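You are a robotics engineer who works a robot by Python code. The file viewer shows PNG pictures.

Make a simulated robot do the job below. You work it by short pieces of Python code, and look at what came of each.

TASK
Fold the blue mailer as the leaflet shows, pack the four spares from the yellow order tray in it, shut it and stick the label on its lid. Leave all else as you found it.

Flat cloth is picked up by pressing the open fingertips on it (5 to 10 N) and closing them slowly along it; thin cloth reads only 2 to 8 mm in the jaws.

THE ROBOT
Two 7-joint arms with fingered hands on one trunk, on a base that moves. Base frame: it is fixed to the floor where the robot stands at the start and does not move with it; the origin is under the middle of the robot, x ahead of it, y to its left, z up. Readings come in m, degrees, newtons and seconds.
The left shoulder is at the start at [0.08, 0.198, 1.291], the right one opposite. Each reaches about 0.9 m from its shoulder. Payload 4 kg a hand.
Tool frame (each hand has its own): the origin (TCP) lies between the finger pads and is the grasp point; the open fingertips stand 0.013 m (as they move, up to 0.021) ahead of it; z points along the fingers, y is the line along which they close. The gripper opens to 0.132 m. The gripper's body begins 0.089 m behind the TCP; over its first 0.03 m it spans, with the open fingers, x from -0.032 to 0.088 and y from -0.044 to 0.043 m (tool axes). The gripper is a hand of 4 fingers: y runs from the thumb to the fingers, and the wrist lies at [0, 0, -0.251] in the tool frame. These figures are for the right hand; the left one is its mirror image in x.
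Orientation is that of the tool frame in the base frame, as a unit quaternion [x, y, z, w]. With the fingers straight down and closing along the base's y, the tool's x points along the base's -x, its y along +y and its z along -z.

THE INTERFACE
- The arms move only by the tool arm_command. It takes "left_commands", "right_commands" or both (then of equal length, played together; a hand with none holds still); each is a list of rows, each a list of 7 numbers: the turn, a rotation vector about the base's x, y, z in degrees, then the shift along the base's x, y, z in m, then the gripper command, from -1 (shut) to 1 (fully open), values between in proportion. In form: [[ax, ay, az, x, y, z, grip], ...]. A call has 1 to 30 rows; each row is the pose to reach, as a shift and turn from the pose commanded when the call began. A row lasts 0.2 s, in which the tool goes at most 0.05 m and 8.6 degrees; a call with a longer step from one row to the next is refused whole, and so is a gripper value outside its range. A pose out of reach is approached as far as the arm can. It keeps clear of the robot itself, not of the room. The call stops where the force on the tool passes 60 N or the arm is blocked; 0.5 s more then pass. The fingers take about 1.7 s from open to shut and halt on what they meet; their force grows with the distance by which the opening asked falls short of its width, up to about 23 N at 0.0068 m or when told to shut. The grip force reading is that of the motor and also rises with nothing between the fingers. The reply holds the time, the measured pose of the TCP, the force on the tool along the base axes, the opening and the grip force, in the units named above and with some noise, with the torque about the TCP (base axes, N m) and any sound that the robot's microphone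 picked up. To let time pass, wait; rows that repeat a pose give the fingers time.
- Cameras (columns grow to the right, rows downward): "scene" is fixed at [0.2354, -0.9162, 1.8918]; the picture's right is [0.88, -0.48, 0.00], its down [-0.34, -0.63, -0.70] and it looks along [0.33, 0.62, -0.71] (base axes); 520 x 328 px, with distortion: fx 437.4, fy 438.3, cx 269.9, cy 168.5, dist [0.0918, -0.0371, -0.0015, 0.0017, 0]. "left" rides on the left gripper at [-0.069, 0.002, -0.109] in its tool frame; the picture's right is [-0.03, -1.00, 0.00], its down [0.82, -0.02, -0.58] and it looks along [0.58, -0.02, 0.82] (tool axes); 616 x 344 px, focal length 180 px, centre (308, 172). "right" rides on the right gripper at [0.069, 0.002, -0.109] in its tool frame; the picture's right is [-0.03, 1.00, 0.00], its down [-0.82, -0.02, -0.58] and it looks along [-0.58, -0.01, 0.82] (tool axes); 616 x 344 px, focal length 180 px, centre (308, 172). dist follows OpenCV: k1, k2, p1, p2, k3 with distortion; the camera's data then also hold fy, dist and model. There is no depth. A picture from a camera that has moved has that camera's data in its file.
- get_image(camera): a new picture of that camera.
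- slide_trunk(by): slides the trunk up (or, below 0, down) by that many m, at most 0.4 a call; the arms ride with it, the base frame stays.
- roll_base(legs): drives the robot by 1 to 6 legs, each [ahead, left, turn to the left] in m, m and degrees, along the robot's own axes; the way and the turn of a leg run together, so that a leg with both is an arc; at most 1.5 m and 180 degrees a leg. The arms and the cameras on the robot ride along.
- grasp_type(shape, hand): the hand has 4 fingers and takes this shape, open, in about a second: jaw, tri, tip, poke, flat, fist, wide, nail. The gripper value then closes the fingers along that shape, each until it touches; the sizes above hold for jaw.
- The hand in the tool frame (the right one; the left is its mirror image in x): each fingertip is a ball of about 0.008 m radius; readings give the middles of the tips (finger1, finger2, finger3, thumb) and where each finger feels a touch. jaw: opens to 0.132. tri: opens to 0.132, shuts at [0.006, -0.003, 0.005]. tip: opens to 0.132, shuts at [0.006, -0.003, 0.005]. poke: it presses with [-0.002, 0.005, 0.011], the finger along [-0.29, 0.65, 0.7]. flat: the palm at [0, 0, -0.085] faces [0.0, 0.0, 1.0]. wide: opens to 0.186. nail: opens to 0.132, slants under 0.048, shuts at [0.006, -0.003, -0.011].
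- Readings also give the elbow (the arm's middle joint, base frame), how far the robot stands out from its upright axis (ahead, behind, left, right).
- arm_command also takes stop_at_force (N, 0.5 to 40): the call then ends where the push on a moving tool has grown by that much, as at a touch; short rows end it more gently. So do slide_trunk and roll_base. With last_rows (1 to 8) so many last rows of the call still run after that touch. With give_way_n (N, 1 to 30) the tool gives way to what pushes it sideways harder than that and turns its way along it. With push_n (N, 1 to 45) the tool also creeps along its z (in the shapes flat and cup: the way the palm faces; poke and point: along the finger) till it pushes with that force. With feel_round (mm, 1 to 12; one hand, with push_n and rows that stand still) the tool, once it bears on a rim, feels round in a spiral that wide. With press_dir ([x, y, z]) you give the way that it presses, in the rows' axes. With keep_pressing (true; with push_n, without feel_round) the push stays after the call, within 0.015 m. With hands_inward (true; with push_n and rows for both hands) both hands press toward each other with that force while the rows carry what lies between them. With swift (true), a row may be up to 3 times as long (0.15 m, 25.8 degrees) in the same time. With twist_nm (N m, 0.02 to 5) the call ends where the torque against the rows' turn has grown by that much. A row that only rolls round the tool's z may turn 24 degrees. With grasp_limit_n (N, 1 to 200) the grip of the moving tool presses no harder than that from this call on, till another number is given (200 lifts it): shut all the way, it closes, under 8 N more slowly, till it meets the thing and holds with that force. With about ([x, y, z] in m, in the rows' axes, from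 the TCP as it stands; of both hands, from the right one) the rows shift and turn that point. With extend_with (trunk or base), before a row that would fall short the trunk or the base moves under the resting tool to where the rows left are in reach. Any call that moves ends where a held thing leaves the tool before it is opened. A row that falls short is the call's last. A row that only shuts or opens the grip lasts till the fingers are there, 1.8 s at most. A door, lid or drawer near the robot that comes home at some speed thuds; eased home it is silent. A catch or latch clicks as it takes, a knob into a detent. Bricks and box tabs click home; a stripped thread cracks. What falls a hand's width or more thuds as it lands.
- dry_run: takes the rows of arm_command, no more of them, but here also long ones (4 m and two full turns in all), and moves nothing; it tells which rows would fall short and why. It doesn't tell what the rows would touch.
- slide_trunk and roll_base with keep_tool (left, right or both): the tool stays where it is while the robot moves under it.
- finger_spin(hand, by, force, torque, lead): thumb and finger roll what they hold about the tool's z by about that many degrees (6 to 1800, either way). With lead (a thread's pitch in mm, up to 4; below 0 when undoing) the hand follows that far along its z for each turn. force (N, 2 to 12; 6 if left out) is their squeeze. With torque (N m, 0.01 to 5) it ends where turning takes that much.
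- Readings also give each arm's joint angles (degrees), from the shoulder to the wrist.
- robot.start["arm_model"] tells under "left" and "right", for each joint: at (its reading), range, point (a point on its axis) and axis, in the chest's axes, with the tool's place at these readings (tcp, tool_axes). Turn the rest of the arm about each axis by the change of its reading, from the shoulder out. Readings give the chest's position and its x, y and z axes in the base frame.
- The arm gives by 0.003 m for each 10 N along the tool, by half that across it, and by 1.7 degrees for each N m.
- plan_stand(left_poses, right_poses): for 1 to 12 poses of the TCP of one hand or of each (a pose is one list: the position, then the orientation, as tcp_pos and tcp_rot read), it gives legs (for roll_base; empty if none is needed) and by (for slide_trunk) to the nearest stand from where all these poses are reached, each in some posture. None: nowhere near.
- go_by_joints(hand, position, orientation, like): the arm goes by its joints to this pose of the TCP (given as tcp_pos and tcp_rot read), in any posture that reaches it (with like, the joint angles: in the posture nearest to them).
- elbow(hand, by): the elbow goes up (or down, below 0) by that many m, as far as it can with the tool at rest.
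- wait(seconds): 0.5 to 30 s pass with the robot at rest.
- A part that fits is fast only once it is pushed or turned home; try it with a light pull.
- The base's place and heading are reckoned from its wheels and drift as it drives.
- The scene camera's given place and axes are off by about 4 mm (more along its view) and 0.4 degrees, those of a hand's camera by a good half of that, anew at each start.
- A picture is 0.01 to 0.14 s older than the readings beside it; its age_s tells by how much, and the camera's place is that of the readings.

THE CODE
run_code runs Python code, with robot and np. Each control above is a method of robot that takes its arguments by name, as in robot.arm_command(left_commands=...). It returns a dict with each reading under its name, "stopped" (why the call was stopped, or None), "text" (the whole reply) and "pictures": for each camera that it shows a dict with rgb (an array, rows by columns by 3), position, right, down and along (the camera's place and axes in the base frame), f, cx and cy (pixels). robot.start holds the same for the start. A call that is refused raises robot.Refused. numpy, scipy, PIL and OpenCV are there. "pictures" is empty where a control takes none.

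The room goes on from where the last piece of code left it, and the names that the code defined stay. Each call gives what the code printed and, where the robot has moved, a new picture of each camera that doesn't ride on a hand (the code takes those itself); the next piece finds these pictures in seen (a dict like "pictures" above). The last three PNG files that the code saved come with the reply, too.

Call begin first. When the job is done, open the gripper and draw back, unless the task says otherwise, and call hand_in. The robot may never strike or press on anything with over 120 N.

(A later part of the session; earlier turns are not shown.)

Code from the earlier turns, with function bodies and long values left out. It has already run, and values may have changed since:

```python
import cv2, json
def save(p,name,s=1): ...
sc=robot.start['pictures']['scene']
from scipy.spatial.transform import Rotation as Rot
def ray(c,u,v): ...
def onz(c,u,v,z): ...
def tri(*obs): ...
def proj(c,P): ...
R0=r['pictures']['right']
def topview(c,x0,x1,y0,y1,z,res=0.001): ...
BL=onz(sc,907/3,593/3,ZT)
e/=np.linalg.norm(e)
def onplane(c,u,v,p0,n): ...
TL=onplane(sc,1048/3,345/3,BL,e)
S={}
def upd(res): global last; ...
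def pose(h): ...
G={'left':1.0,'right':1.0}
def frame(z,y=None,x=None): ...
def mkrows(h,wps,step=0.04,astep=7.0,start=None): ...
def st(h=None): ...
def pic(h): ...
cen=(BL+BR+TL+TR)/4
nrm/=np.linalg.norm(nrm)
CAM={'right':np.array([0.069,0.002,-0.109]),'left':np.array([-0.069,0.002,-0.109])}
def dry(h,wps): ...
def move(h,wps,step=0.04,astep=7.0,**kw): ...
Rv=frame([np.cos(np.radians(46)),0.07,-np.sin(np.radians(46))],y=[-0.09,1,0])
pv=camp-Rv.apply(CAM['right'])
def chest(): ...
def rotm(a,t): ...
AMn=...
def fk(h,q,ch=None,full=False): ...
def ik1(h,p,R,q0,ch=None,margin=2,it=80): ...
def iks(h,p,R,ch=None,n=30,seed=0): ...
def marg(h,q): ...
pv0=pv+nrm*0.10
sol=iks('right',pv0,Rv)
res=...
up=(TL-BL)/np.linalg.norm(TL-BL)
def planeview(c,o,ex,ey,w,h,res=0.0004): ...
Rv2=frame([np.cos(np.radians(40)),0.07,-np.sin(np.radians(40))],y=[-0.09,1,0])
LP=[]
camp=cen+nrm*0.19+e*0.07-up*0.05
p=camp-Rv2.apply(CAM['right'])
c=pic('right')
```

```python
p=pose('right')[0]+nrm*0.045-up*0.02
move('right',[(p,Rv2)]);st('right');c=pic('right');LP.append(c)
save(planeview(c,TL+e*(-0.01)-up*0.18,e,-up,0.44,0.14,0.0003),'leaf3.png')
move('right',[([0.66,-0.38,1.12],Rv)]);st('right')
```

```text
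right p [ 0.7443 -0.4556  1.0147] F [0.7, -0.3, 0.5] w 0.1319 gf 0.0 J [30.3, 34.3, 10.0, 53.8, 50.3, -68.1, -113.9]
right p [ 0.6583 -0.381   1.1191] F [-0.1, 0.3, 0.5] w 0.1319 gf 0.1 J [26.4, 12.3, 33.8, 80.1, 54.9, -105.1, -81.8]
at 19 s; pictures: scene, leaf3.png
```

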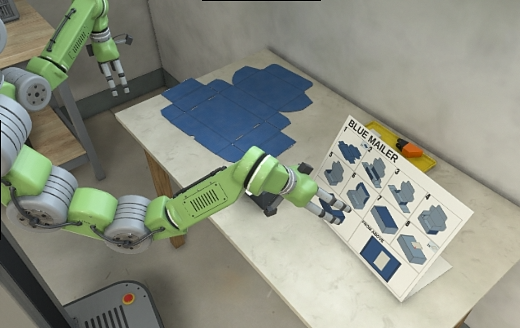

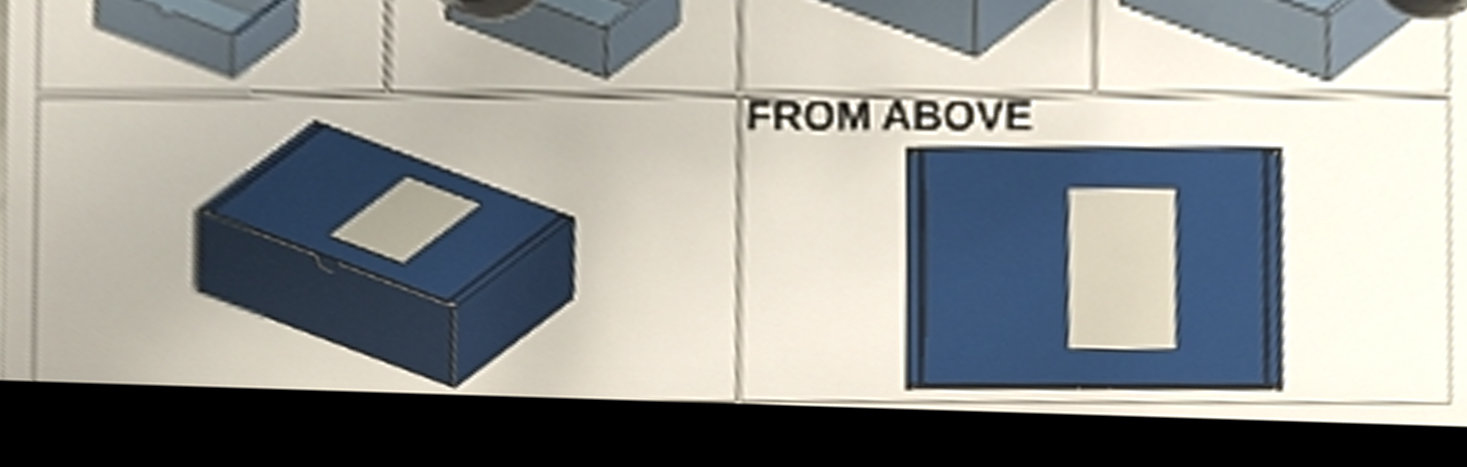

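```python
def move(h,wps,step=0.04,astep=7.0,**kw):
    rows=mkrows(h,wps,step,astep)
    offR=Rot.identity();offp=np.zeros(3)
    for i in range(0,len(rows),30):
        ch=rows[i:i+30]
        ch2=[[float(x) for x in list(np.degrees((Rot.from_rotvec(np.radians(r_[:3]))*offR.inv()).as_rotvec()))+list(np.array(r_[3:6])-offp)+[r_[6]]] for r_ in ch]
        res=upd(robot.arm_command(**{h+'_commands':ch2},**kw))
        G[h]=ch[-1][6]
        bad=notes(res)
        if res['stopped'] or bad: break
        offR=Rot.from_rotvec(np.radians(ch[-1][:3]));offp=np.array(ch[-1][3:6])
    return res
KN=('time_s','left_tcp','right_tcp','left_force:','right_force:','left_moment','right_moment','left_grip','right_grip','left_shape','right_shape','left_fingertips','right_fingertips','left_joint','right_joint','left_elbow','right_elbow','trunk travel','robot x','stands out','chest ')
def notes(res):
    bad=False
    for ln in res['text'].split('\n'):
        if not ln.startswith(KN) and ln.strip():
            print('  >>',ln)
            if 'out of reach' in ln: bad=True
    return bad
print(onz(sc,535/3,745/3,0),onz(R0,797/2,160/2,0))
Rd=frame([0.15,0.05,-1],y=[-0.3,1,0])
dry('right',[([0.6,-0.1,1.12],Rv),([0.6,0.15,1.05],Rd)])
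```

```text
[0.438  0.4379 0.    ] [0.4136 0.4816 0.    ]
every row is in reach
right fingertips at the last pose, as now bent (base frame): [[0.564, 0.214, 1.042], [0.598, 0.224, 1.048], [0.641, 0.083, 1.047], [0.607, 0.073, 1.041]]
at 19 s; pictures: scene
```

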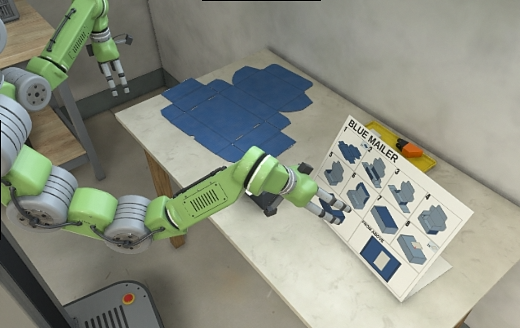

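```python
Rd=frame([0.25,0.08,-1],y=[-0.3,1,0])
move('right',[([0.62,-0.1,1.10],Rd)]);st('right');cA=pic('right');save(np.rot90(cA['rgb'],2),'a.png',2.3)
move('right',[([0.62,0.16,1.06],Rd)]);st('right');cB=pic('right');save(np.rot90(cB['rgb'],2),'b.png',2.3)
```

```text
>> right joints allow a turn about the tool's z of: [230.0, -140.0]
right p [ 0.6246 -0.1003  1.099 ] F [0.5, 0.1, -0.5] w 0.1319 gf 0.1 J [-9.1, 16.2, 48.0, 60.3, 57.6, -141.8, -41.5]
  >> right joints allow a turn about the tool's z of: [210.0, -140.0]
right p [0.6179 0.1585 1.0586] F [0.0, -0.5, -0.1] w 0.1319 gf 0.1 J [-35.1, 41.5, 25.4, 41.5, 34.1, -115.6, -34.1]
at 24 s; pictures: scene, a.png, b.png
```

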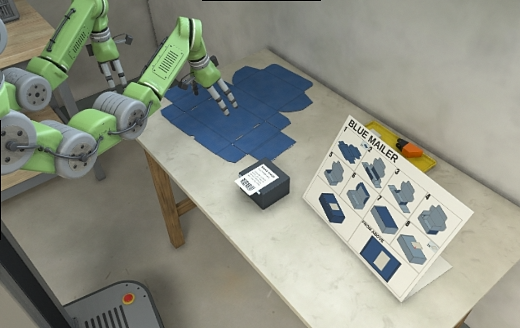

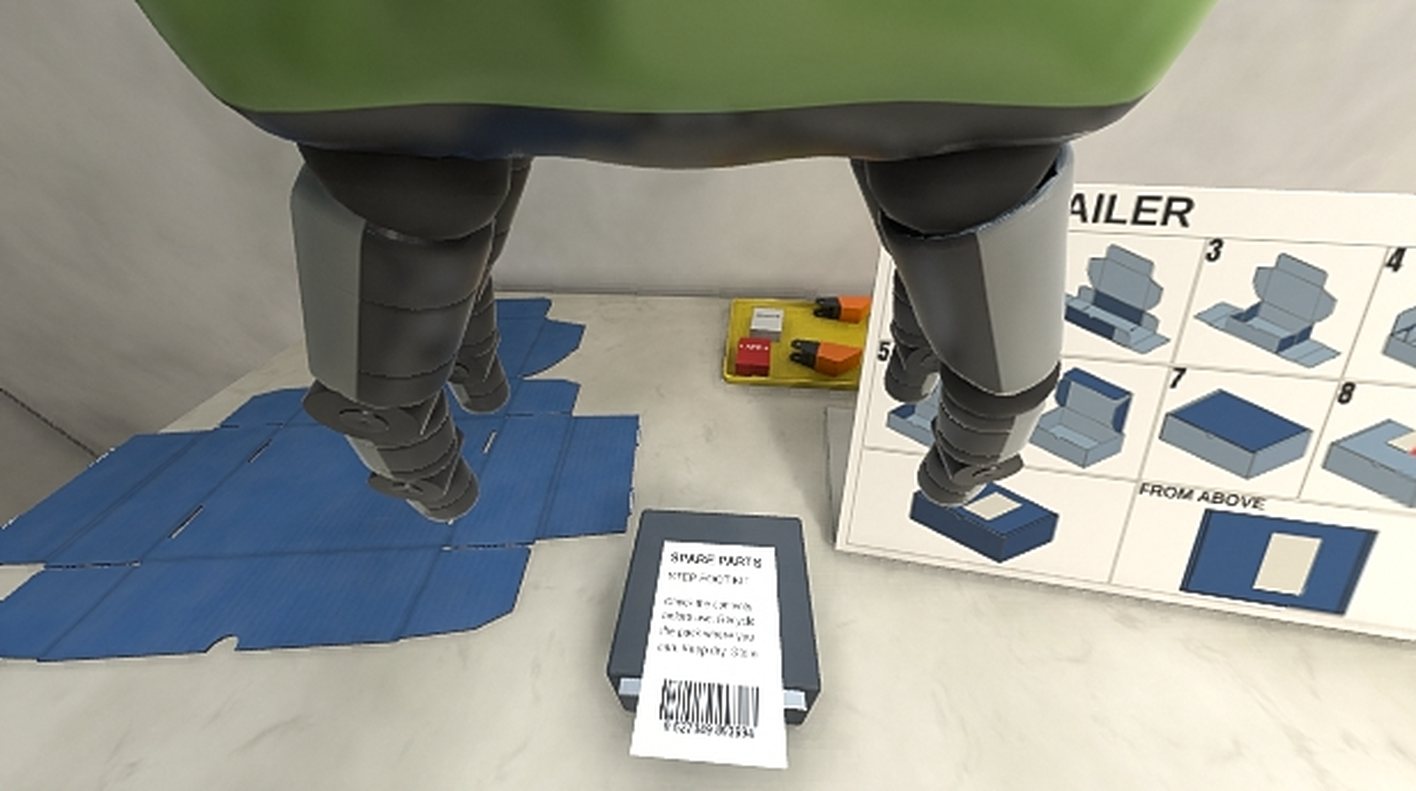

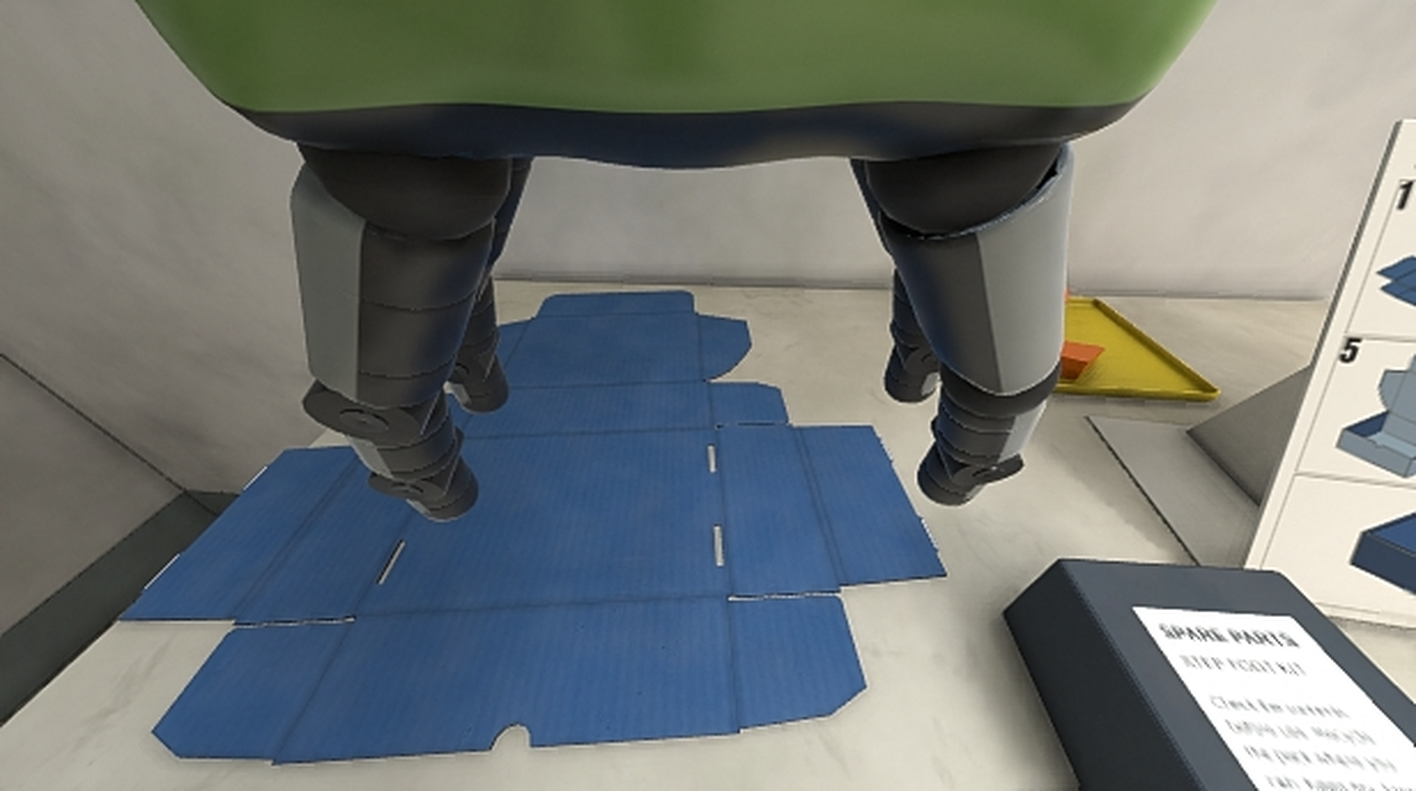

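```python
Rdn=frame([0,0,-1],y=[-0.3,1,0])
move('right',[([0.5,0.10,0.95],Rdn),([0.5,0.10,0.885],Rdn)]);st('right')
cC=pic('right');save(np.rot90(cC['rgb'],2),'a.png',2.3)
move('right',[([0.5,0.10,0.845],Rdn)],step=0.003,stop_at_force=3);st('right');print(S['right_fingertips'],S['right_tcp_rot'])
upd(robot.wait(seconds=0.5));st('right')
cD=pic('right');save(np.rot90(cD['rgb'],2),'b.png',2.3)
move('right',[([0.5,0.10,0.95],Rdn)])
```

```text
>> right joints allow a turn about the tool's z of: [210.0, -140.0]
right p [0.5002 0.0997 0.8891] F [0.1, 0.6, -0.5] w 0.1319 gf 0.0 J [-35.3, 19.7, 27.8, 46.6, 38.6, -115.3, -33.3]
  >> right_touch: [[0.0182, 0.0745, 0.0134], [-0.0181, 0.074, 0.0129], [-0.0176, -0.0736, 0.0118], [0.0176, -0.0738, 0.0118]]
  >> right joints allow a turn about the tool's z of: [210.0, -130.0]
  >> stopped in row 11 (right hand): the force on the tool changed by as much as was asked; the commanded pose now lies on the row's line, as far along as the tool got
right p [0.4982 0.1008 0.8632] F [0.5, -0.3, 1.3] w 0.1319 gf 0.0 J [-35.4, 21.7, 23.6, 44.4, 35.2, -109.0, -35.9]
STOPPED stopped in row 11 (right hand): the force on the tool changed by as much as was asked; the commanded pose now lies on the row's line, as far along as the tool got
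[[0.0174, 0.0737, 0.0055], [-0.0182, 0.0744, 0.0045], [-0.0182, -0.0735, 0.004], [0.017, -0.0743, 0.0049]] [-0.142, 0.99, 0.001, -0.001]
right p [0.4979 0.1006 0.8632] F [0.9, 0.3, 1.9] w 0.1318 gf 0.1 J [-35.4, 21.7, 23.6, 44.4, 35.2, -109.0, -35.9]
  >> right joints allow a turn about the tool's z of: [210.0, -150.0]
at 30 s; pictures: scene, a.png, b.png
```

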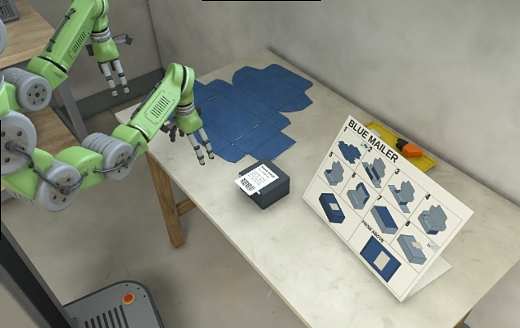

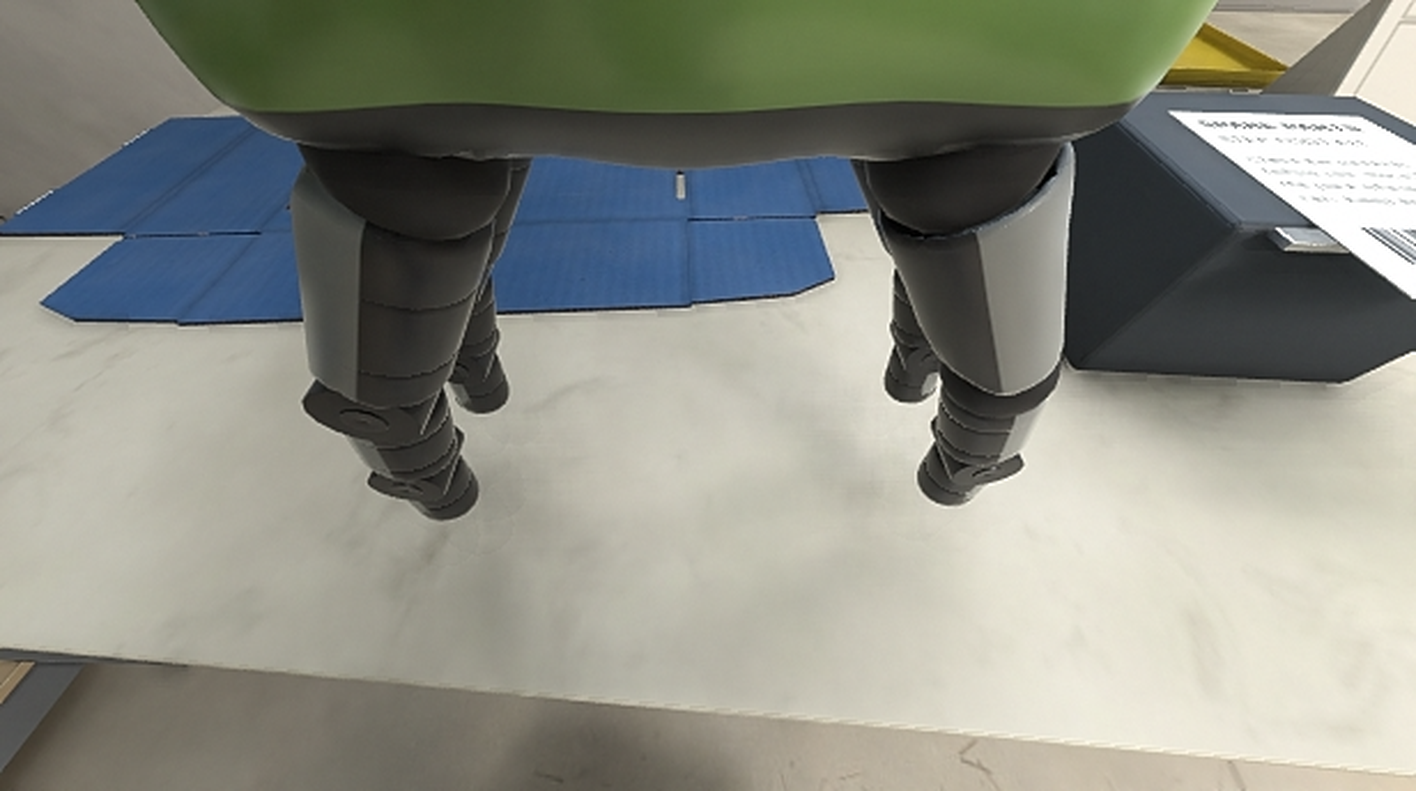

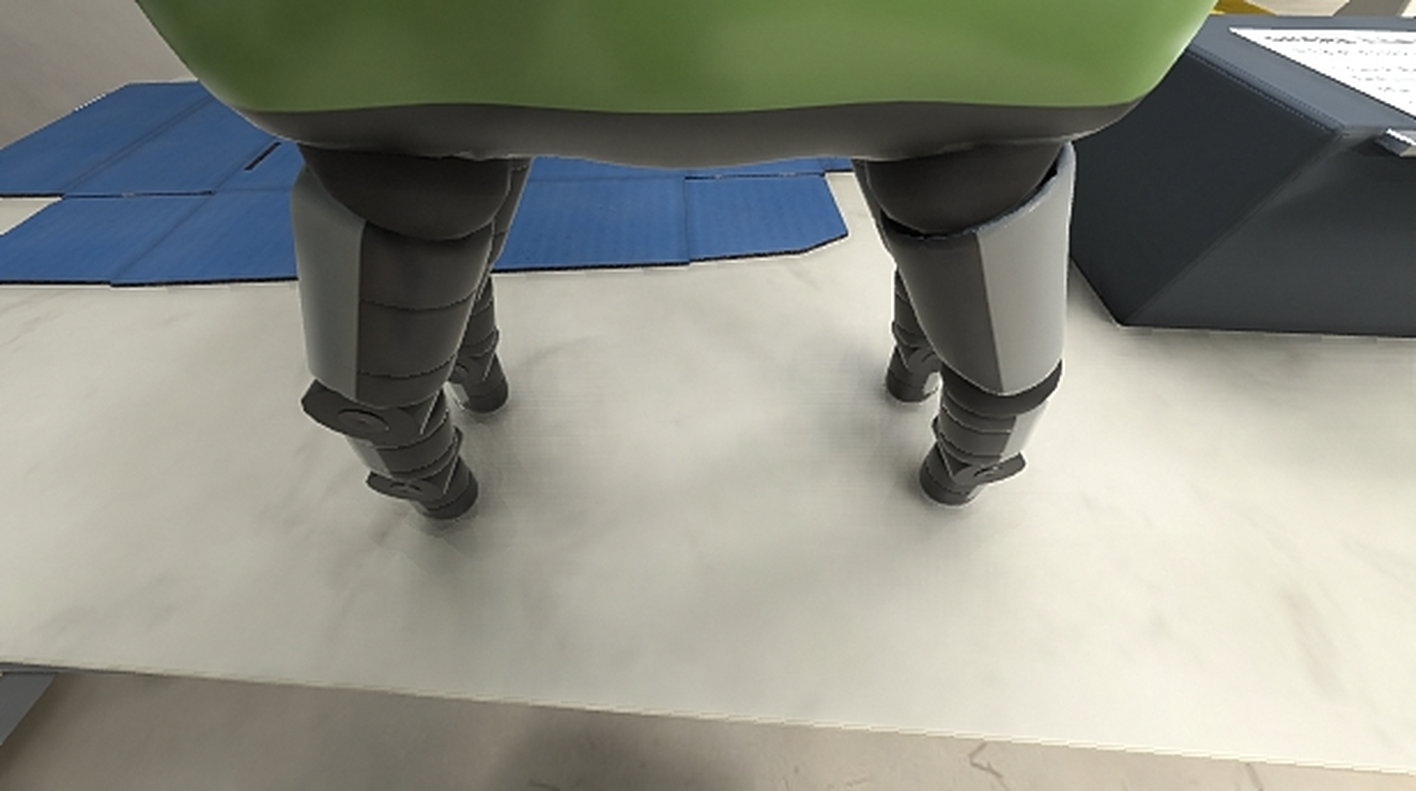

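```python
ZT=0.850
KN=KN+('right joints allow','left joints allow')
def ax(deg): a=np.radians(deg);return np.array([np.cos(a),np.sin(a),0]),np.array([-np.sin(a),np.cos(a),0])
def boxview(c,o,deg,z,f0=-0.22,f1=0.46,hw=0.34,res=0.0006,grid=0.05):
    f,lft=ax(deg);oo=np.array([o[0],o[1],z])+f*f1+lft*hw
    im=planeview(c,oo,-lft,-f,2*hw,f1-f0,res).copy()
    if grid:
        for a in np.arange(np.ceil(f0/grid),f1/grid+1e-6)*grid:
            for b in np.arange(np.ceil(-hw/grid),hw/grid+1e-6)*grid:
                cv2.drawMarker(im,(int(round((hw-b)/res)),int(round((f1-a)/res))),(255,0,0) if abs(a)>1e-6 or abs(b)>1e-6 else (0,255,0),cv2.MARKER_CROSS,7,1)
    return im
save(boxview(cB,(0.70,0.30),18.3,0.852),'a.png')
save(boxview(sc,(0.70,0.30),18.3,0.852),'b.png')
```

```text
at 30 s; pictures: a.png, b.png
```

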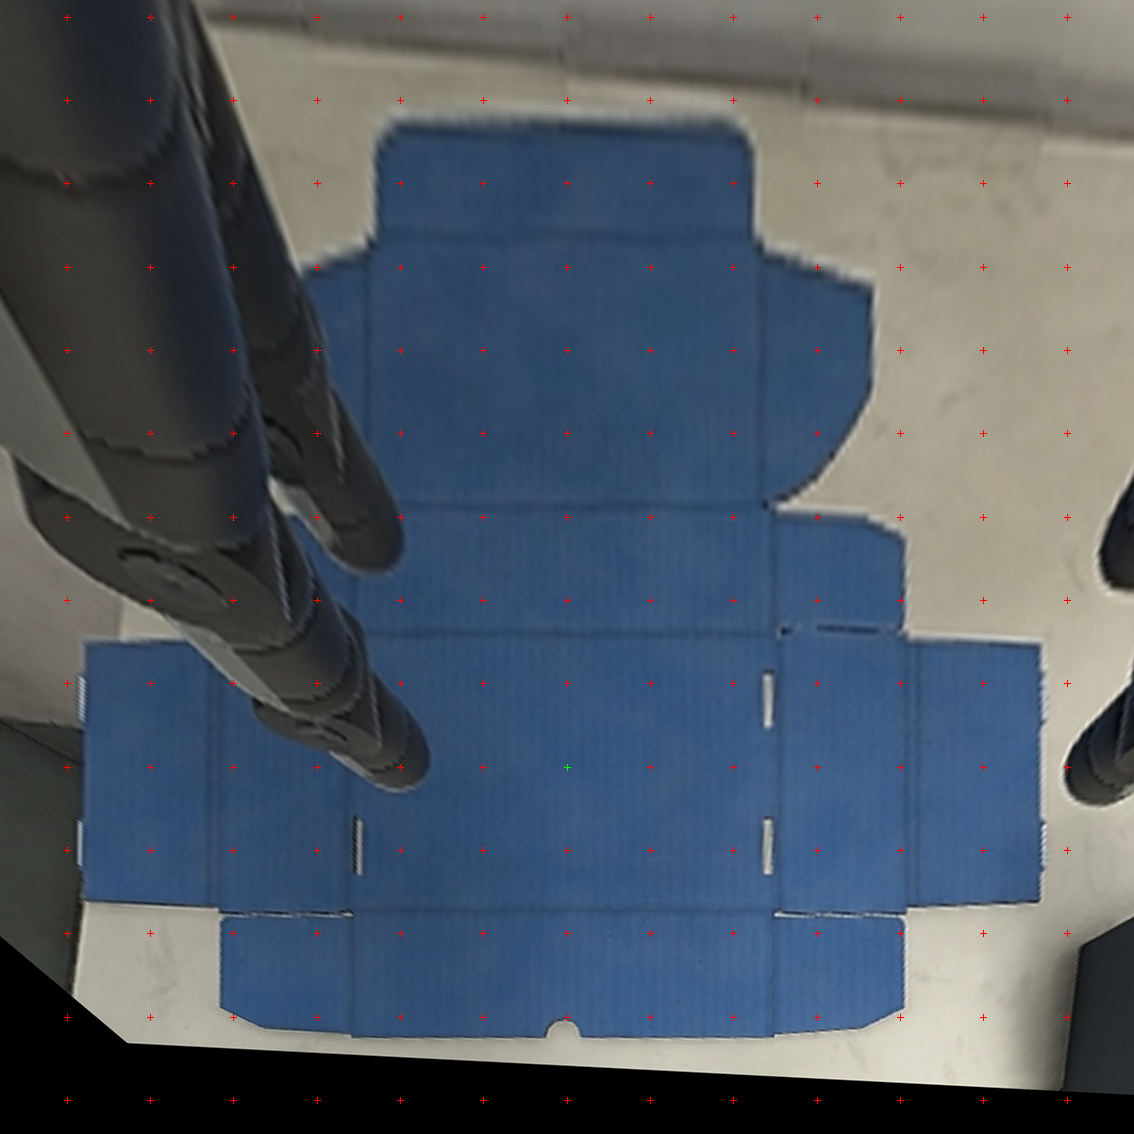

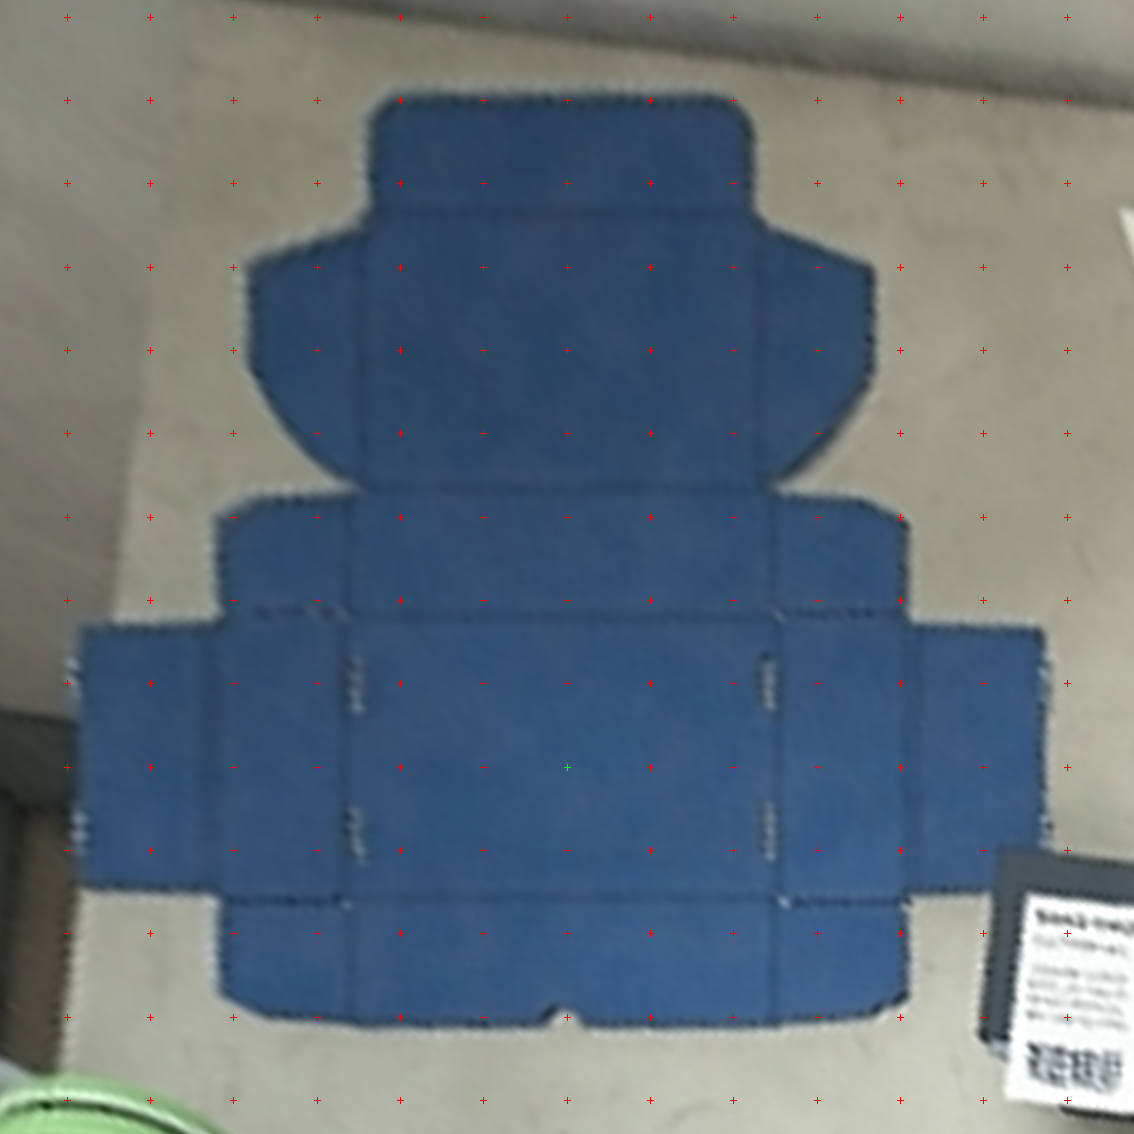

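```python
def grip(h,g,n=1,**kw):
    res=upd(robot.arm_command(**{h+'_commands':[[0,0,0,0,0,0,float(g)]]*n},**kw));G[h]=g;notes(res);return res
def shape(h,s):
    res=upd(robot.grasp_type(shape=s,hand=h));G[h]=1.0;notes(res);return res
ims=[]
for s,gs in [('nail',[1,-0.4,-1]),('poke',[1]),('flat',[1]),('fist',[1]),('tip',[-1]),('jaw',[-1])]:
    shape('right',s)
    for g in gs:
        if g!=1: grip('right',g)
        print(s,g,S['right_grip_width'],S['right_fingertips'],S['right_tcp_pos'])
        ims.append(pic('right')['rgb'][60:330,130:490])
save(np.vstack([np.hstack(ims[:4]),np.hstack(ims[4:])]),'a.png',1.2)
```

```text
nail 1 0.1317 [[0.0174, 0.0737, 0.0055], [-0.0182, 0.0744, 0.0045], [-0.0182, -0.0735, 0.004], [0.017, -0.0743, 0.0049]] [0.4996, 0.1026, 0.9504]
  >> left_mean force: [-0.05, -0.13, -0.07]
  >> right_mean force: [-0.03, -0.16, -0.08]
nail -0.4 0.0396 [[0.0173, 0.0287, -0.0107], [-0.0177, 0.0277, -0.0108], [-0.0181, -0.0284, -0.011], [0.0183, -0.028, -0.0111]] [0.5004, 0.1011, 0.9498]
  >> left_mean force: [-0.16, -0.11, 0.05]
  >> right_mean force: [-0.07, -0.05, 0.04]
nail -1 0.0002 [[0.0176, 0.0034, -0.0118], [-0.0182, 0.0068, -0.0115], [-0.0186, -0.0046, -0.0099], [0.018, -0.006, -0.0109]] [0.5004, 0.1011, 0.9498]
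poke 1 0.0002 [[0.0179, 0.0102, -0.0317], [-0.0178, 0.0091, -0.0292], [-0.0183, -0.009, -0.0295], [0.0021, 0.0015, 0.0065]] [0.5005, 0.1011, 0.9498]
flat 1 0.0002 [[0.0181, 0.0187, 0.0152], [-0.0175, 0.0094, 0.0141], [-0.0182, -0.0104, 0.0124], [0.0082, 0.0241, 0.0007]] [0.5004, 0.1011, 0.9498]
fist 1 0.0002 [[0.0185, -0.0202, -0.0067], [-0.0181, 0.0117, 0.01], [-0.0189, 0.0062, 0.0033], [0.0092, 0.0119, -0.0066]] [0.5005, 0.1011, 0.9498]
  >> left_mean force: [0.02, -0.07, -0.12]
  >> right_mean force: [0.01, 0.02, -0.04]
tip -1 0.0001 [[0.018, 0.0063, 0.005], [-0.0179, 0.0052, 0.0046], [-0.0178, -0.0069, 0.0047], [0.0182, -0.0057, 0.0061]] [0.5004, 0.1011, 0.9498]
  >> left_mean force: [-0.01, -0.1, -0.01]
  >> right_mean force: [-0.04, 0.02, 0.12]
jaw -1 0.0 [[0.0181, 0.0037, 0.0052], [-0.0184, 0.0046, 0.0048], [-0.0182, -0.0054, 0.0052], [0.0181, -0.0062, 0.0053]] [0.5004, 0.1011, 0.9498]
at 52 s; pictures: scene, a.png
```

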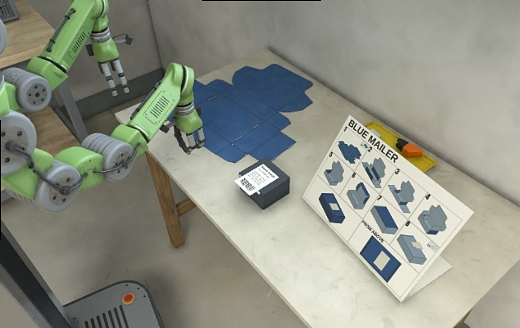

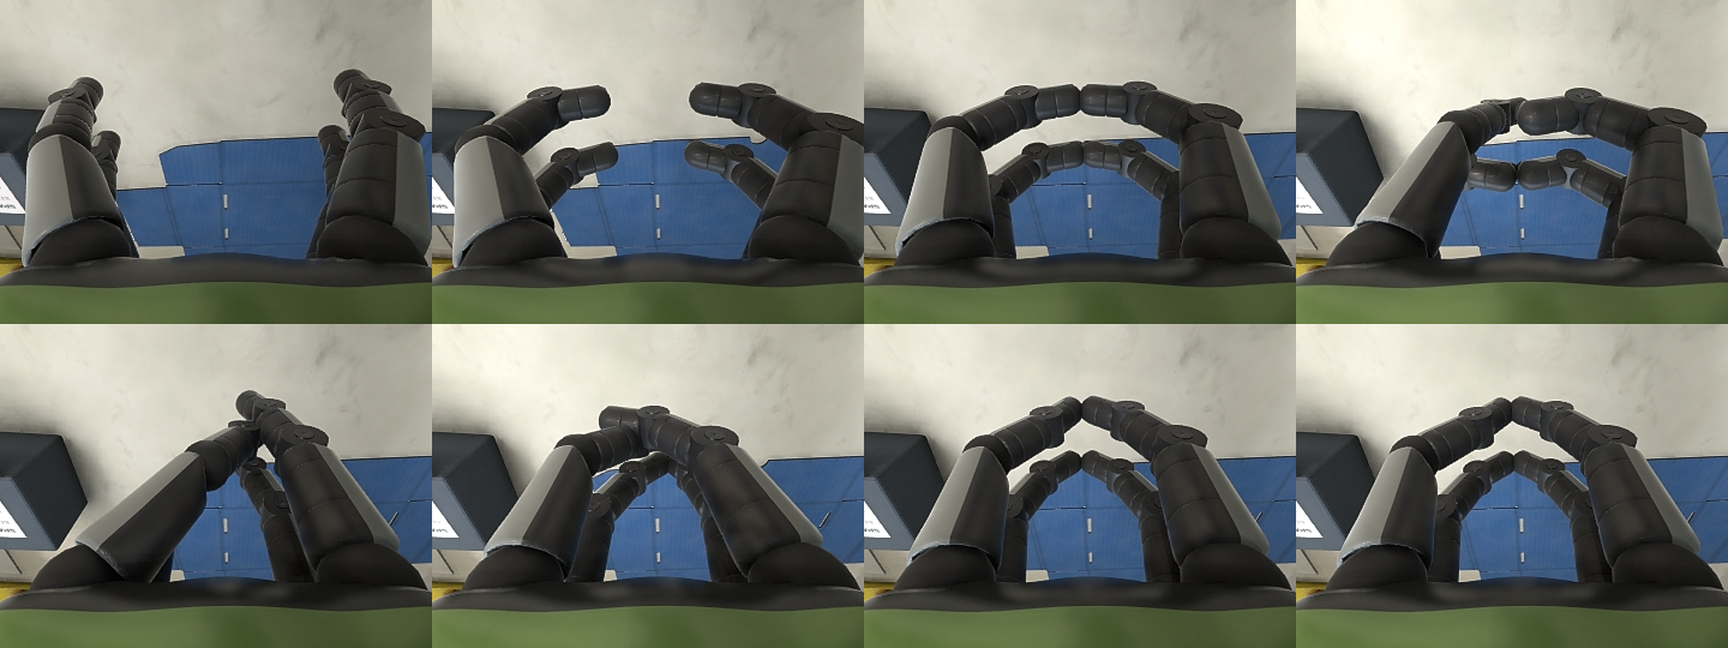

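```python
KN=KN+('left_mean','right_mean')
shape('right','nail');grip('right',-0.4)
move('right',[([0.5,0.10,0.875],Rdn)]);st('right')
move('right',[([0.5,0.10,0.845],Rdn)],step=0.002,stop_at_force=3);st('right');print(S['right_fingertips'],S['right_tcp_rot'])
c=pic('right');save(c['rgb'][90:240,190:430],'a.png',6)
move('right',[([0.5,0.10,0.95],Rdn)])
```

```text
right p [0.4995 0.0984 0.8733] F [0.6, 0.9, -0.3] w 0.0393 gf 0.1 J [-35.1, 20.3, 26.4, 44.6, 36.3, -111.3, -35.6]
  >> stopped in row 15 (right hand): the force on the tool changed by as much as was asked; the commanded pose now lies on the row's line, as far along as the tool got
right p [0.5017 0.1014 0.8482] F [-0.5, -0.6, 0.5] w 0.0398 gf 0.2 J [-35.3, 23.6, 21.5, 41.4, 32.8, -104.6, -38.4]
STOPPED stopped in row 15 (right hand): the force on the tool changed by as much as was asked; the commanded pose now lies on the row's line, as far along as the tool got
[[0.0181, 0.0288, -0.0112], [-0.0177, 0.0285, -0.0112], [-0.0184, -0.0285, -0.0111], [0.018, -0.0279, -0.0109]] [-0.144, 0.99, -0.001, -0.001]
at 62 s; pictures: scene, a.png
```

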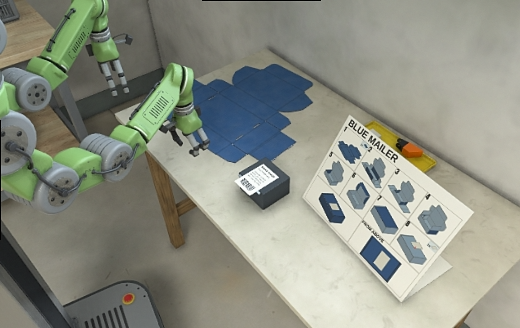

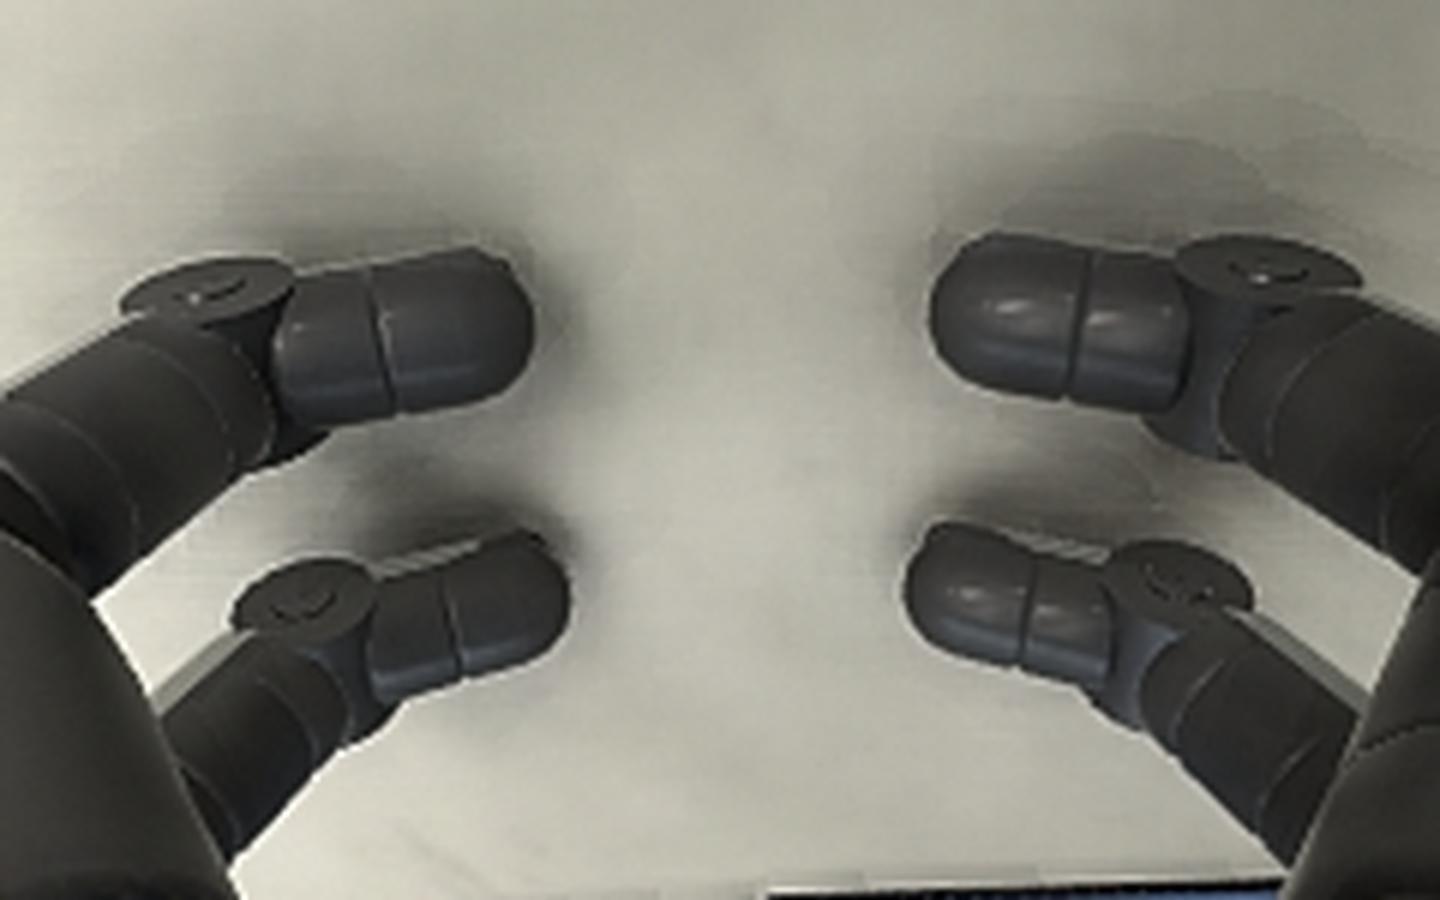

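```python
C={}
def sync(h=None):
    for hh in ([h] if h else ['left','right']): C[hh]=pose(hh)
sync()
def _interp(h,wps):
    out=[];pp,Rp=C[h];gp=G[h]
    for w in wps:
        p=np.array(w[0],float) if w[0] is not None else pp
        R=w[1] if len(w)>1 and w[1] is not None else Rp
        g=w[2] if len(w)>2 and w[2] is not None else gp
        out.append((pp,Rp,gp,p,R,g));pp,Rp,gp=p,R,g
    return out
def plan(L=None,R=None,step=0.04,astep=7.0):
    segs={h:_interp(h,w) for h,w in (('left',L),('right',R)) if w}
    n=max(len(s) for s in segs.values());P={h:[] for h in segs}
    for h,s in segs.items():
        while len(s)<n: s.append(s[-1][3:]+s[-1][3:])
    for k in range(n):
        m=1
        for h,s in segs.items():
            pp,Rp,gp,p,R_,g=s[k]
            m=max(m,int(np.ceil(np.linalg.norm(p-pp)/step-1e-6)),int(np.ceil(np.degrees((R_*Rp.inv()).magnitude())/astep-1e-6)))
        for h,s in segs.items():
            pp,Rp,gp,p,R_,g=s[k];dr=(R_*Rp.inv()).as_rotvec()
            for i in range(1,m+1):
                t=i/m;P[h].append((pp+(p-pp)*t,Rot.from_rotvec(dr*t)*Rp,gp+(g-gp)*t))
    return P
def torows(h,ps):
    p0,R0_=C[h]
    return [[float(x) for x in list(np.degrees((R_*R0_.inv()).as_rotvec()))+list(p-p0)+[np.clip(g,-1,1)]] for p,R_,g in ps]
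def chk(L=None,R=None,quiet=False):
    P=plan(L,R,0.1,20)
    res=robot.dry_run(**{h+'_commands':torows(h,P[h][:30]) for h in P})
    t=[x for x in res['text'].split('\n') if 'fingertips' not in x]
    ok='every row is in reach' in res['text']
    if not(ok and quiet):print('DRY',len(P[list(P)[0]]),t)
    return ok
def go(L=None,R=None,step=0.04,astep=7.0,check=True,**kw):
    if check and not chk(L,R,True): raise RuntimeError('not in reach')
    P=plan(L,R,step,astep);n=len(P[list(P)[0]])
    for i in range(0,n,30):
        res=upd(robot.arm_command(**{h+'_commands':torows(h,P[h][i:i+30]) for h in P},**kw))
        bad=notes(res)
        for h in P:
            p,R_,g=P[h][i:i+30][-1];G[h]=g;C[h]=(p,R_)
            if res['stopped'] or bad or 'push_n' in kw or 'give_way_n' in kw:
                pm,Rm=pose(h)
                if 'push_n' in kw or 'give_way_n' in kw or bad: C[h]=(pm,Rm)
                else:
                    k=int(np.argmin([np.linalg.norm(x[0]-pm)+0.1*(x[1]*Rm.inv()).magnitude() for x in P[h][i:i+30]]))
                    G[h]=P[h][i+k][2];C[h]=(pm,Rm)
        if res['stopped'] or bad: break
    return res
def g1(h,wps,**kw): return go(**{('L' if h=='left' else 'R'):wps},**kw)
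BOX=dict(o=np.array([0.6975,0.3013,ZT]),a=18.5)
def Rb(): return Rot.from_euler('z',BOX['a'],degrees=True)
def W(f,l_,z): return BOX['o']+Rb().apply([f,l_,z])
def B(p): return Rb().inv().apply(np.array(p)-BOX['o'])
def O(h,z,cam):
    z=Rb().apply(np.array(z,float));cam=Rb().apply(np.array(cam,float))
    return frame(z,x=cam if h=='right' else -cam)
def tips(h):
    p,R_=pose(h);return B(p+R_.apply(np.array(S[h+'_fingertips'])))
def sb(h=None):
    for hh in ([h] if h else ['left','right']):
        p,R_=pose(hh)
        print(hh,'box p',B(p).round(4),'err',(Rb().inv().apply(p-C[hh][0])*1000).round(1),round(np.degrees((R_*C[hh][1].inv()).magnitude()),1),'F',Rb().inv().apply(S.get(hh+'_force')).round(1),'w',S[hh+'_grip_width'],'gf',S[hh+'_gripper_force'],'J',np.round(S[hh+'_joint angles']).astype(int))
def best(h,p,R_,n=40):
    sol=iks(h,p,R_,n=n)
    def sc_(q):
        m=AMn[h];mm=np.minimum(q-m['rng'][:,0],m['rng'][:,1]-q)
        return min(mm[2],30)+min(mm[3],30)+min(mm[4],70)+min(mm[6],80)+min(mm[5],20)
    sol.sort(key=lambda q:-sc_(q));return sol
def jgo(h,p,R_,like=None):
    if like is None: like=best(h,p,R_)[0]
    res=upd(robot.go_by_joints(hand=h,position=[float(x) for x in p],orientation=[float(x) for x in R_.as_quat()],like=[float(x) for x in like]));notes(res);C[h]=(np.array(p),R_);return res
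def drive(legs,**kw):
    res=upd(robot.roll_base(legs=legs,**kw));notes(res);sync();print('base',S['robot x, y, heading']);return res
def trunk(by,**kw):
    res=upd(robot.slide_trunk(by=by,**kw));notes(res);sync();return res
def drive_to(x,y,hd,**kw):
    x0,y0,h0=S['robot x, y, heading'];f,lf=ax(h0);d=np.array([x-x0,y-y0,0])
    legs=[[float(d@f),float(d@lf),0.0]]
    if abs(hd-h0)>0.5: legs.append([0.0,0.0,float(hd-h0)])
    return drive(legs,**kw)
shape('right','jaw')
go(R=[([0.48,-0.1,1.06],Rdn)])
drive_to(0.135,0.185,13)
sb()
```

```text
base [0.1322, 0.1841, 13.0]
left box p [-0.1711  0.4222  0.2189] err [0. 0. 0.] 0.0 F [ 0.6 -0.2  0.1] w 0.1323 gf 0.1 J [  34  -37   91   63   71 -160  126]
right box p [-0.1056 -0.0765  0.2079] err [0. 0. 0.] 0.0 F [ 0.3 -0.5  0.3] w 0.1316 gf 0.0 J [ -14  -17   80   52   66 -154  -27]
at 68 s; pictures: scene
```

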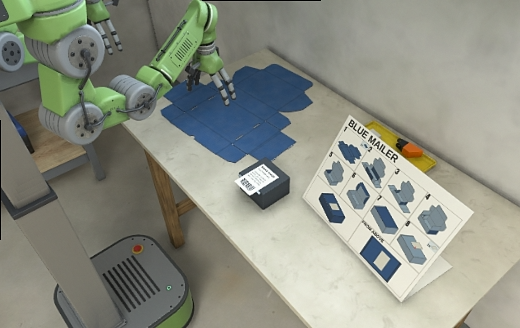

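```python
DN=[0,0,-1];BK=[-1,0,0]
pL=W(-0.08,0.15,0.2);RL=O('left',[0.1,0,-1],BK)
for q in best('left',pL,RL)[:12]: print(q.round(0))
pR=W(-0.08,-0.15,0.2);RR=O('right',[0.1,0,-1],BK)
for q in best('right',pR,RR)[:12]: print(q.round(0))
```

```text
[ -11.  -17.   66.   72.   64. -155.   -8.]
[ -11.  -19.   71.   68.   61. -151.  -12.]
[ -11.  -22.   76.   63.   57. -146.  -16.]
[ -11.  -16.   63.   74.   67. -158.   -6.]
[ -11.  -14.   61.   76.   69. -160.   -4.]
[ -11.  -14.   60.   77.   70. -162.   -2.]
[ -11.  -14.   60.   77.   70. -162.   -2.]
[ -11.  -14.   60.   77.   71. -162.   -2.]
[ -11.  -26.   85.   55.   51. -139.  -21.]
[ -11.  -27.   86.   54.   51. -138.  -22.]
[ -11.  -28.   89.   51.   49. -135.  -24.]
[ -11.  -28.   90.   51.   49. -135.  -24.]
[  -4.  -12.   65.   66.   63. -151.  -30.]
[  -4.  -14.   70.   62.   59. -146.  -33.]
[  -4.   -9.   60.   71.   67. -156.  -25.]
[  -4.   -8.   58.   73.   69. -158.  -23.]
[  -4.   -7.   56.   74.   70. -160.  -22.]
[  -4.   -7.   55.   75.   71. -161.  -21.]
[  -4.   -7.   55.   75.   72. -161.  -21.]
[  -4.  -20.   84.   48.   51. -136.  -41.]
[  -4.  -21.   87.   45.   49. -133.  -43.]
[  -4.  -22.   90.   42.   48. -131.  -44.]
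[  -4.  -22.   90.   42.   48. -131.  -44.]
[  -4.  -23.   91.   41.   47. -130.  -45.]
at 68 s; pictures: none, as the robot has not moved
```

```python
trunk(0.015)
pL=W(-0.08,0.15,0.2);RL=O('left',[0.2,0,-1],BK)
pR=W(-0.08,-0.15,0.2);RR=O('right',[0.2,0,-1],BK)
go(R=[(pR,RR)])
jgo('left',pL,RL,like=[-11,-19,71,68,61,-145,-12]);sb()
cl=pic('left');cr=pic('right')
def bv(c,z=0.002,**kw): return boxview(c,BOX['o'],BOX['a'],ZT+z,**kw)
save(np.hstack([bv(cl,f0=-0.25,f1=0.25,res=0.0008),bv(cr,f0=-0.25,f1=0.25,res=0.0008)]),'a.png')
```

```text
left box p [-0.0799  0.1506  0.2015] err [0.1 0.6 1.5] 0.4 F [-0.8 -0.3  0.4] w 0.1323 gf 0.1 J [ -12  -23   65   77   50 -140  -21]
right box p [-0.0826 -0.1507  0.1996] err [-2.6 -0.7 -0.4] 0.3 F [-0.3 -0.1  0.6] w 0.1316 gf 0.1 J [  -3  -21   69   69   50 -133  -43]
at 74 s; pictures: scene, a.png
```

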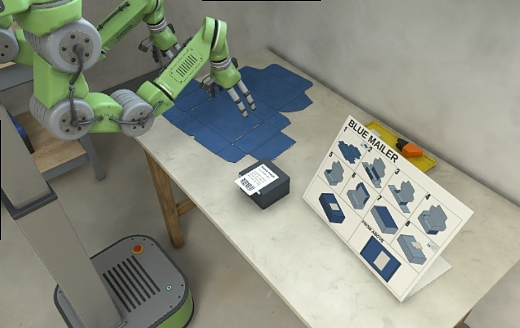

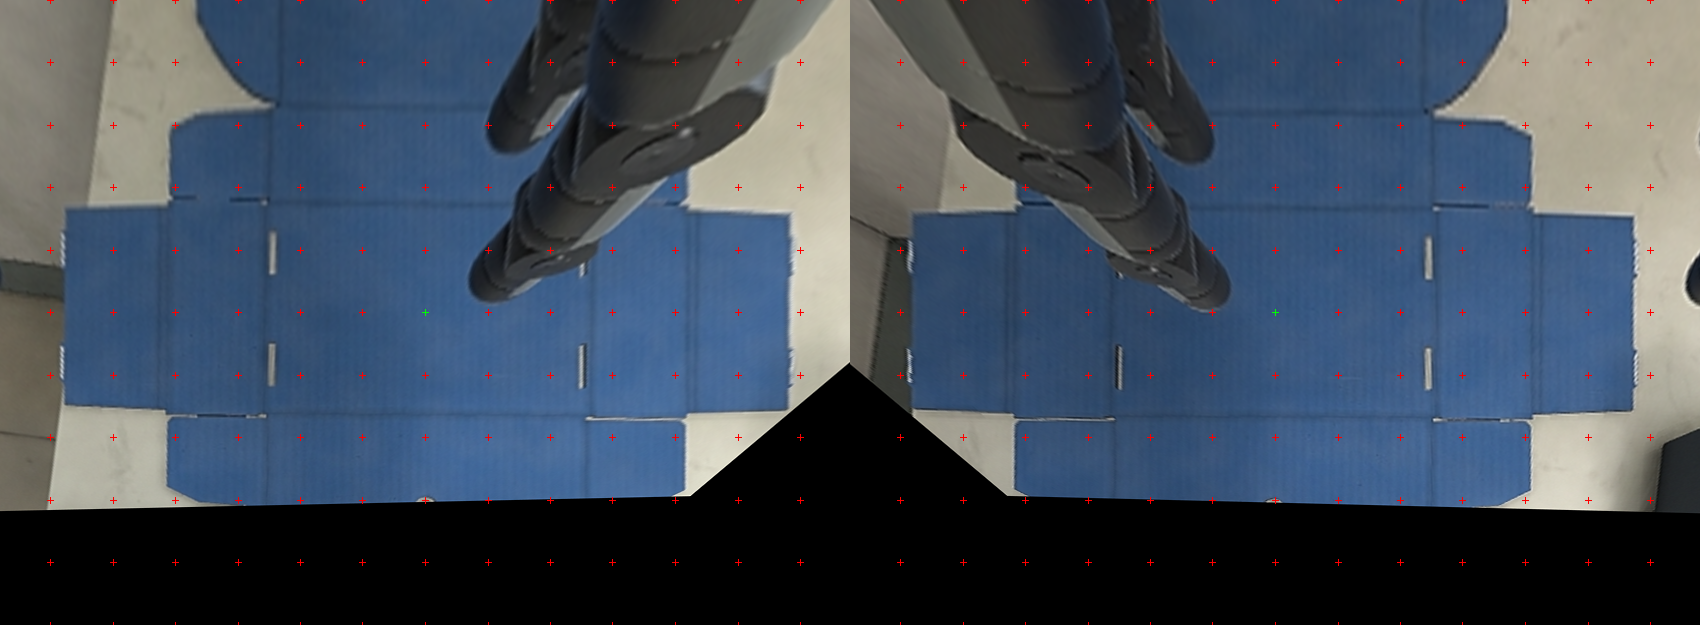

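```python
BOX['o']=W(0.001,0,0);BOX['a']=18.1
RL0=O('left',DN,BK)
shape('right','nail')
RN=O('right',[0.06,0,-1],[0,-1,0])
go(L=[(W(0.03,0.07,0.10),RL0,0.0),(W(0.03,0.07,0.03),)],R=[(W(-0.15,-0.1,0.12),O('right',DN,[-1,-1,0]),0.2),(W(-0.148,-0.06,0.04),RN,-0.4)]);sb()
def press(h,n=5,keep=True,rows=5,**kw):
    res=upd(robot.arm_command(**{h+'_commands':[[0,0,0,0,0,0,float(G[h])]]*rows},push_n=n,**({'keep_pressing':True} if keep else {}),**kw));notes(res);sync(h);return res
go(L=[(W(0.03,0.07,0.008),)],step=0.003,stop_at_force=3);press('left',7);sb()
cr=pic('right');save(np.rot90(cr['rgb'],2),'a.png',2.3)
```

```text
left box p [0.0282 0.0691 0.0295] err [-1.8 -0.9 -0.5] 0.1 F [-0.3  0.7 -0.8] w 0.0659 gf 0.0 J [ -15   30   20   34   31 -101  -39]
right box p [-0.1475 -0.0598  0.0396] err [ 0.5  0.2 -0.4] 0.2 F [ 0.4  0.2 -0.4] w 0.0392 gf 0.1 J [ -18  -17   40   77   39 -119 -127]
  >> left_touch: [-, -, [0.0181, -0.0424, 0.0135], -]
  >> stopped in row 6 (left hand): the force on the tool changed by as much as was asked; the commanded pose now lies on the row's line, as far along as the tool got
  >> left_still pressing with: 7
  >> left_touch: [[-0.0201, 0.0415, 0.0142], -, [0.0167, -0.0418, 0.0134], -]
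left box p [0.0309 0.0688 0.0178] err [0. 0. 0.] 0.0 F [-1.6  0.3  7.1] w 0.0659 gf 0.0 J [-15  33  16  32  29 -96 -40]
right box p [-0.1482 -0.0609  0.039 ] err [-0.2 -0.9 -1. ] 0.2 F [-0.8 -0.2 -0.1] w 0.0392 gf 0.0 J [ -18  -17   40   76   39 -119 -127]
at 82 s; pictures: scene, a.png
```

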